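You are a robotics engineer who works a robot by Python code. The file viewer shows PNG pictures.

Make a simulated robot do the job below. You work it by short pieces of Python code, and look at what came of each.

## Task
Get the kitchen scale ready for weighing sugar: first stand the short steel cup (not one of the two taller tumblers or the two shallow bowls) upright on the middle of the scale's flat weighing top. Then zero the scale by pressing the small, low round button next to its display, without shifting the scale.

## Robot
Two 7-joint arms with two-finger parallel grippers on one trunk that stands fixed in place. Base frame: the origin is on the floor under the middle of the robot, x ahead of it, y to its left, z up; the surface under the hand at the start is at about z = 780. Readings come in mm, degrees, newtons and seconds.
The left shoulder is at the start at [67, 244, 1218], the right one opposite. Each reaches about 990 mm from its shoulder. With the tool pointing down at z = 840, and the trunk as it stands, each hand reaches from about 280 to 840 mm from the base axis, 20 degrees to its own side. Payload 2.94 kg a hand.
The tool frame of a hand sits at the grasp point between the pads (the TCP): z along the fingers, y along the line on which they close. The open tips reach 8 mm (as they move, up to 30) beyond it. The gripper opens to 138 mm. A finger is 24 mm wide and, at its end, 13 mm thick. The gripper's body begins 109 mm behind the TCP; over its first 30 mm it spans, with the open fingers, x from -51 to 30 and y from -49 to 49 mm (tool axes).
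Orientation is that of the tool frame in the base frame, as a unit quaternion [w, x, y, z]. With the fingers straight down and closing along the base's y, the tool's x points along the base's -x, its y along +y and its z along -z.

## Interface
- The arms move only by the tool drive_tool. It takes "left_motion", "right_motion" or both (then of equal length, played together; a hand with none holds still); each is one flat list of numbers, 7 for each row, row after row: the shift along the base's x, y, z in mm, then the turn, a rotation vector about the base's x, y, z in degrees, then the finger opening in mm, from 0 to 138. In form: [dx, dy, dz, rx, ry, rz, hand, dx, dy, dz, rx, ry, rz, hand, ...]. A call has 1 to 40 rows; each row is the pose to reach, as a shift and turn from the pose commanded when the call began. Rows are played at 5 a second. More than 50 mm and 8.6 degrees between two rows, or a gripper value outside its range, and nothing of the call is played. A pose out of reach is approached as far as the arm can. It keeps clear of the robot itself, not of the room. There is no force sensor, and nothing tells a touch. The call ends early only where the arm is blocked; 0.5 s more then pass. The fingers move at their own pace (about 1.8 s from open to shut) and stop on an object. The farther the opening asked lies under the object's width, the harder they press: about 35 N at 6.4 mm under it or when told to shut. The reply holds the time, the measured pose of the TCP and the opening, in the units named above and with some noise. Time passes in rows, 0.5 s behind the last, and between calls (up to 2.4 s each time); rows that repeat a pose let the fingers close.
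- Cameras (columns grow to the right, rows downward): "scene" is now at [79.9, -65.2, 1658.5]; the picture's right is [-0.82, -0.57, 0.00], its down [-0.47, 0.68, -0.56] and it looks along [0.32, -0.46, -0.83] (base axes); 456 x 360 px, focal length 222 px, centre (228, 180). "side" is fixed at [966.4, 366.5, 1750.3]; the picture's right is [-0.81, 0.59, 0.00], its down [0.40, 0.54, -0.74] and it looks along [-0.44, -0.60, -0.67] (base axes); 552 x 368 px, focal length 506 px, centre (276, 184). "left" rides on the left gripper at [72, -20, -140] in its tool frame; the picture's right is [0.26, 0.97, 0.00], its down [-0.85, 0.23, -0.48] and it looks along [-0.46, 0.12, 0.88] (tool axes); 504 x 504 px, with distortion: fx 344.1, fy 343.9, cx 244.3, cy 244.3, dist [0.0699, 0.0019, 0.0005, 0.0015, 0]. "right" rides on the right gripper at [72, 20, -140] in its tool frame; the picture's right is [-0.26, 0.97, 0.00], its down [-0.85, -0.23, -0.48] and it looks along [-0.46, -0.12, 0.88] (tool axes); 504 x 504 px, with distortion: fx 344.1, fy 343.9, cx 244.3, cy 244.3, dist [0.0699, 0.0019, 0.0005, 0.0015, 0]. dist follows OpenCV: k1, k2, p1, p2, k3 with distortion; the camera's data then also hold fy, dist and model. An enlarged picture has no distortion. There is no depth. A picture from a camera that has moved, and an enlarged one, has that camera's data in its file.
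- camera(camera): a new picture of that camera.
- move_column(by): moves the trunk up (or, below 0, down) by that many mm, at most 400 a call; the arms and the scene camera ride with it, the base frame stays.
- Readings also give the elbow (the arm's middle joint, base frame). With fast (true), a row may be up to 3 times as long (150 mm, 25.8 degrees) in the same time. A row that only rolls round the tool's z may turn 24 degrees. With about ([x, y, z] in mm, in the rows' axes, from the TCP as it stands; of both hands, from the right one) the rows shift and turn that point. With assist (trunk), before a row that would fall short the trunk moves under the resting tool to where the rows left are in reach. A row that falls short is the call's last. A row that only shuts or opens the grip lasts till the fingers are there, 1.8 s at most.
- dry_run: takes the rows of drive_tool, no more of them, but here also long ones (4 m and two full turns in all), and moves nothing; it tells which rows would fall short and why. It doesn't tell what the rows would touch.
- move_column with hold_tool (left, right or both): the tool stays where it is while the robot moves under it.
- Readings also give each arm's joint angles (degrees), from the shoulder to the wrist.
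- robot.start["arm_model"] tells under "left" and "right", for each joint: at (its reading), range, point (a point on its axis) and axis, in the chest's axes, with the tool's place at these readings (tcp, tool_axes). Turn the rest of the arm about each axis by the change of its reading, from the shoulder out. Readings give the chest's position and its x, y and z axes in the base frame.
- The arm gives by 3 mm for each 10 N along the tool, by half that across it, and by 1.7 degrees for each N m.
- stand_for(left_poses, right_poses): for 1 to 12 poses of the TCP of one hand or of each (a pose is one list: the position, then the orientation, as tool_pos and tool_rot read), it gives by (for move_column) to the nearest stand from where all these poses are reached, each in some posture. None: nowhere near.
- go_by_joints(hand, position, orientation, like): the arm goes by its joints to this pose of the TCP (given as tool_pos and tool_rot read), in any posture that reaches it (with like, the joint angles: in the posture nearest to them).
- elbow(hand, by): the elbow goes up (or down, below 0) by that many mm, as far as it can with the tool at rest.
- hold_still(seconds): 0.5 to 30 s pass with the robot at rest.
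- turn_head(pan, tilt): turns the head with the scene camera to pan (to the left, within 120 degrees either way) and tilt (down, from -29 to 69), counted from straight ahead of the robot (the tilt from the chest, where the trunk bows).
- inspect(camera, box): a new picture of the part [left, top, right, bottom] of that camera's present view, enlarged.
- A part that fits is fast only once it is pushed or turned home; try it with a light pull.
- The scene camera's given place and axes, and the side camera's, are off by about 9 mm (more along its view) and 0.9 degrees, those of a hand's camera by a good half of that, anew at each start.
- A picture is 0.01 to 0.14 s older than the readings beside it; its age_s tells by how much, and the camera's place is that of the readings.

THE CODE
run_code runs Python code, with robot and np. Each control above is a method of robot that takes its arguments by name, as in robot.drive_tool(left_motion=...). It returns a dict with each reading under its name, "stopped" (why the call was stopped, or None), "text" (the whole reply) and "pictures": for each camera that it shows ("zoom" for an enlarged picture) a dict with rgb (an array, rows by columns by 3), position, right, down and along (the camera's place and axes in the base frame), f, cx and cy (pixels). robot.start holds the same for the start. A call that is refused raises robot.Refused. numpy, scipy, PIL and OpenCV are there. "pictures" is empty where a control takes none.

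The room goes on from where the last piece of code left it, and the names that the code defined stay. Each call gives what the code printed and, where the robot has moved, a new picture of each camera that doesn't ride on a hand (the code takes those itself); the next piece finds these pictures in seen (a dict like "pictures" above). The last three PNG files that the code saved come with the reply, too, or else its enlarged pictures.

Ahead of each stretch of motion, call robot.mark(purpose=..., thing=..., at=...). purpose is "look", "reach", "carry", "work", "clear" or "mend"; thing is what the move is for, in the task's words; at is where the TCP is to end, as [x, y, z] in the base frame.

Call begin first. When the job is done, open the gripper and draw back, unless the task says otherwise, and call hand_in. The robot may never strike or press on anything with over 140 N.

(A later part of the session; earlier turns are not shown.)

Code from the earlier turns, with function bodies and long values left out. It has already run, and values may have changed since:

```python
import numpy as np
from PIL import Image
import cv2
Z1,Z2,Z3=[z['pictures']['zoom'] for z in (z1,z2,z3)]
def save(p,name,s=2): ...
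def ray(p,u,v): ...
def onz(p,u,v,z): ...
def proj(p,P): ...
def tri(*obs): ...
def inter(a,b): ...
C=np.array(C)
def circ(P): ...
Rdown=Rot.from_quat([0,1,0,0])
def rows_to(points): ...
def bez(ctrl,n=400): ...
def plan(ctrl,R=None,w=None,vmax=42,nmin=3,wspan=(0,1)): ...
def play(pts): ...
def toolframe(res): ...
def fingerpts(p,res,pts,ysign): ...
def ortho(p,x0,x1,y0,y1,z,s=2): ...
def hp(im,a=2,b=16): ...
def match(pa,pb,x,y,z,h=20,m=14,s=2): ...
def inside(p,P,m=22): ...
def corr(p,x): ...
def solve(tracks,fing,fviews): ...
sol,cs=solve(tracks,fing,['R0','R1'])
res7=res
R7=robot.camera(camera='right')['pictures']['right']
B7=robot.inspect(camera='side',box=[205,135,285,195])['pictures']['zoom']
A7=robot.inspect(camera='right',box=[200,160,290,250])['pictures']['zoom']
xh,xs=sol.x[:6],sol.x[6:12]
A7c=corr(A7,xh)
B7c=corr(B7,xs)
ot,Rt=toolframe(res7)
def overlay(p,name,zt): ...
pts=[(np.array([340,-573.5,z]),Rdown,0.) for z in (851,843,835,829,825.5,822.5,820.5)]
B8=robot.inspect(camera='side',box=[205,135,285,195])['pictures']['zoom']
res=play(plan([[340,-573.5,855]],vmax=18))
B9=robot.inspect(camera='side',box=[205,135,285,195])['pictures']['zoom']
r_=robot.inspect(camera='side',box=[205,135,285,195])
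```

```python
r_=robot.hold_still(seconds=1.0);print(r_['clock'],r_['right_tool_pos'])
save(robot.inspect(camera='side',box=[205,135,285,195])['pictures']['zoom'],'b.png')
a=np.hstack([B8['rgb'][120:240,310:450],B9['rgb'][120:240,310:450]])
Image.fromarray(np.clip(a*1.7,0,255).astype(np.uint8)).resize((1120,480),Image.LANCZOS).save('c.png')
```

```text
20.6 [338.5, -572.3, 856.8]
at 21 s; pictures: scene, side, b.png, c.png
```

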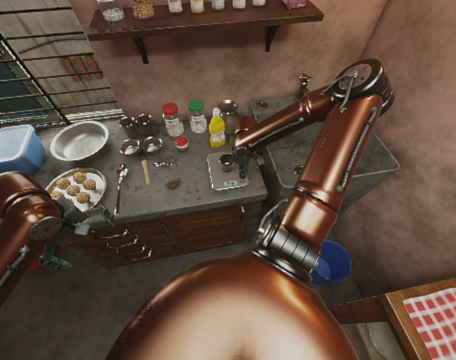

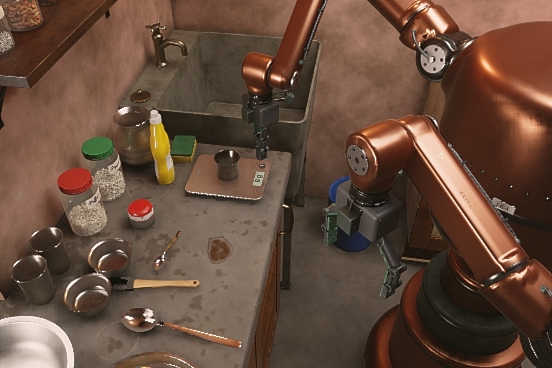

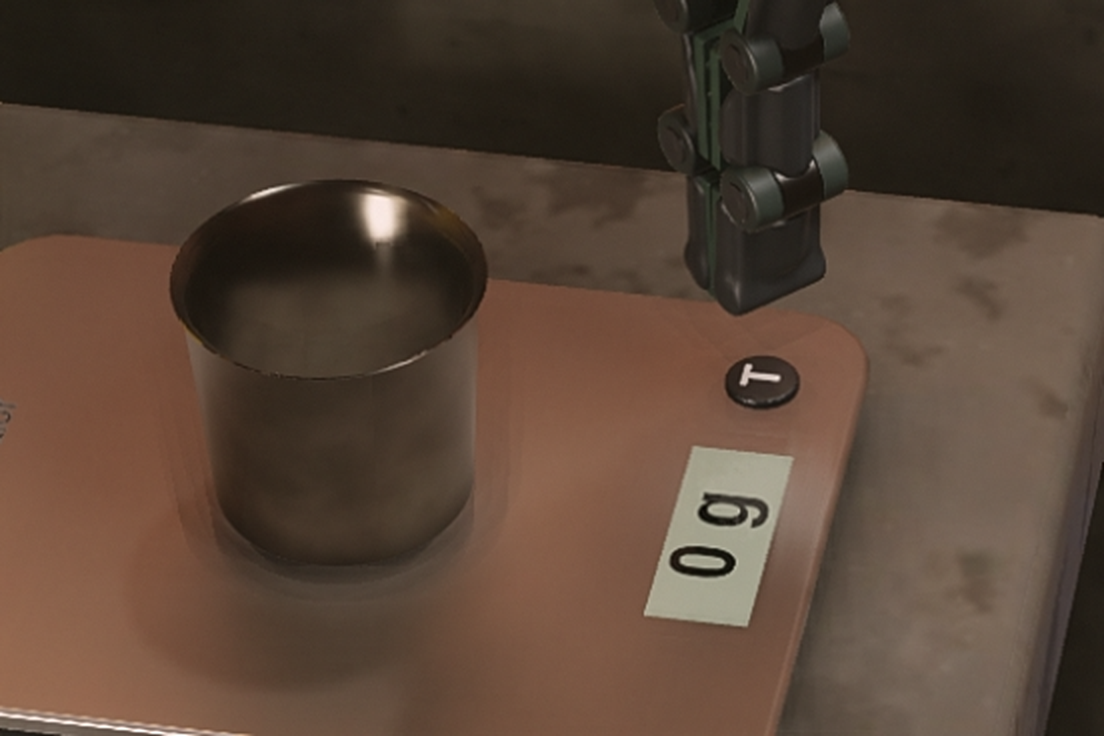

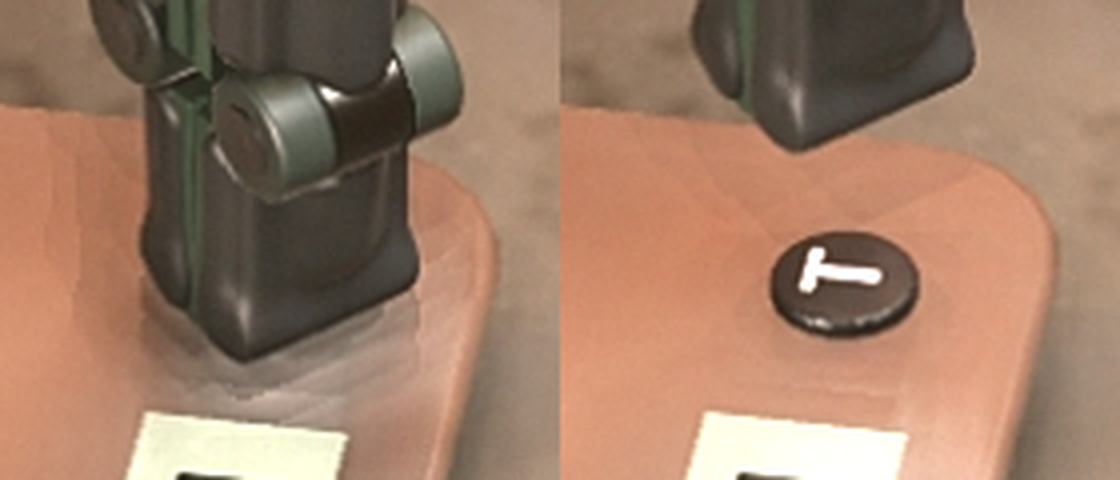

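```python
robot.mark(purpose='clear',thing='kitchen scale',at=[355,-520,1010])
res=play(plan([[340,-573.5,940],[355,-520,1010]],w=138.,vmax=30,wspan=(0.1,1)))
F=robot.inspect(camera='side',box=[170,130,290,220])['pictures']['zoom'];save(F,'b.png')
RF=robot.camera(camera='right')['pictures']['right'];save(RF,'r.png')
for nm,(x,y) in (('display edge',(374,-534)),('button',(334,-572))):
    ua,ub,c=match(Z1,F,x,y,795,h=15,m=8);print(nm,'shift mm',(onz(F,*ub,795)-onz(Z1,*ua,795)).round(2),round(float(c),2))
footF=np.array([(220,510),(245,540),(290,561),(345,567),(400,559),(445,535),(470,502)])/2
print('cup foot',circ(np.array([onz(B9,u,v,798) for u,v in footF])),'scale middle',C.mean(0).round(1))
```

```text
stopped None clock 22.9 pos [355.1, -518.6, 1009.6] rot [0.002, 0.0, 1.0, 0.0] w 137.8 
joints [29.9, 128.8, -39.2, 132.6, 113.9, -60.8, 23.6] elbow [33.3, -553.8, 1426.8] chest [26.2, -1.0, 1204.5]
display edge shift mm [ 0.   -0.01  0.  ] 1.0
button shift mm [0. 0. 0.] 1.0
cup foot (array([ 433.4, -596.4]), np.float64(30.4), np.float64(0.4)) scale middle [ 433.8 -595.3]
at 23 s; pictures: scene, side, b.png, r.png
```

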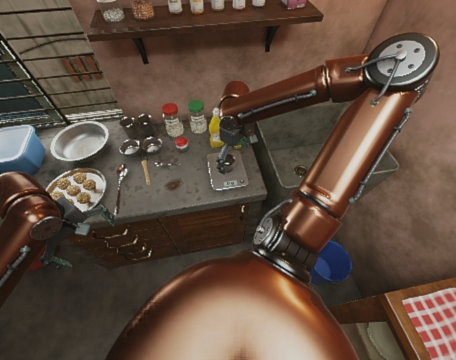

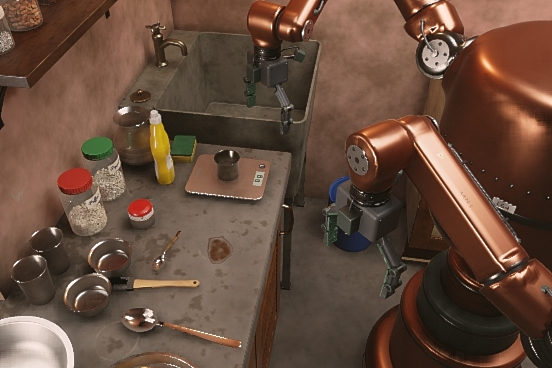

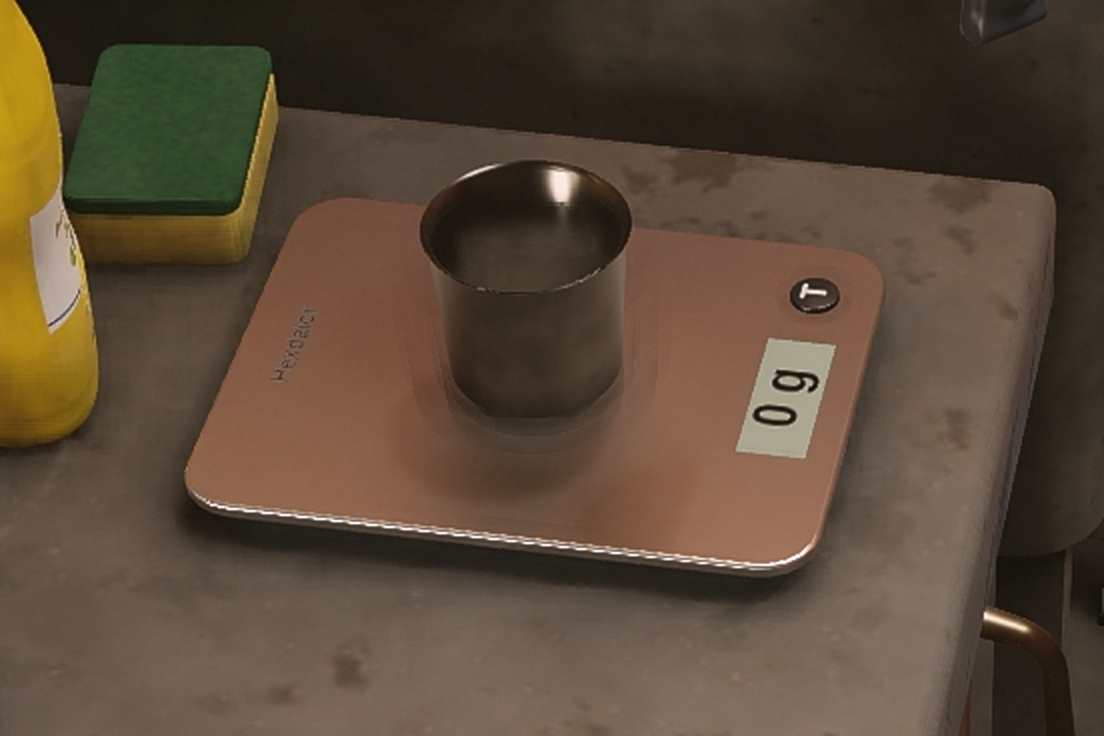

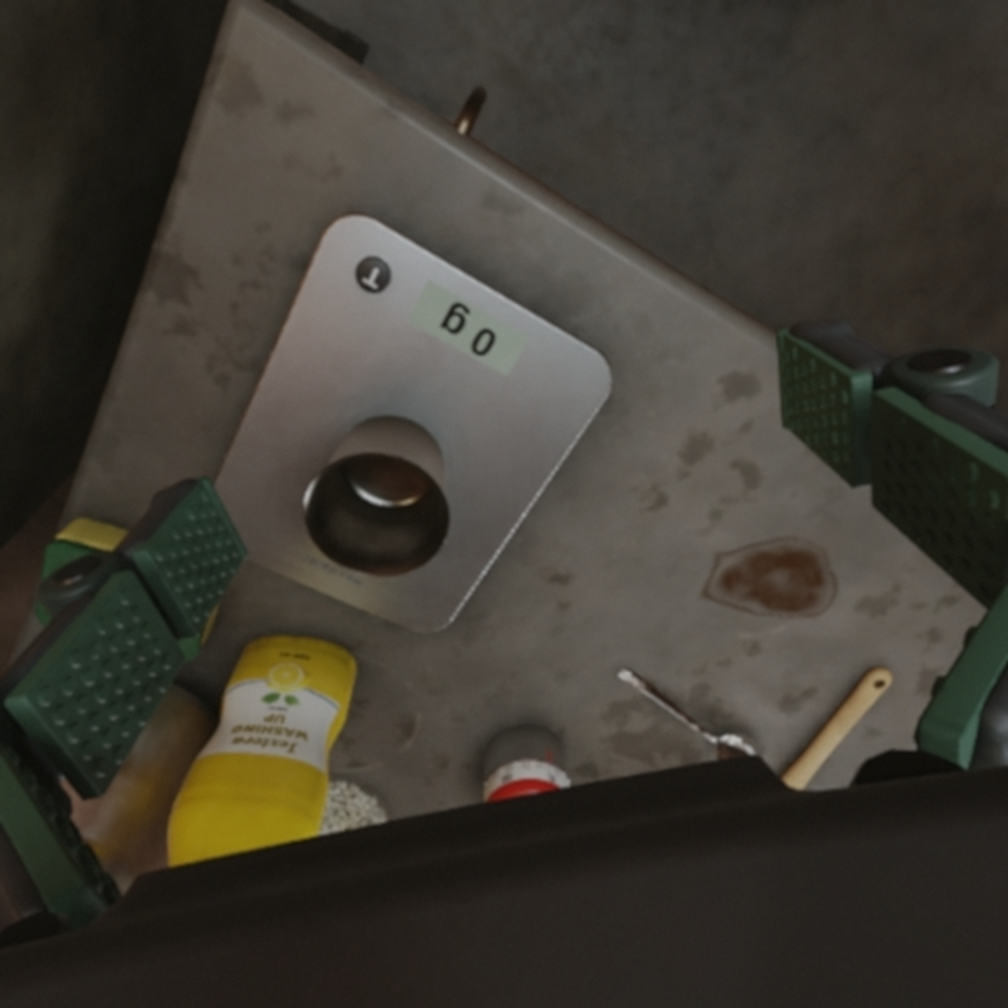

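Request:
hand_in()

```text
Handed in.
```

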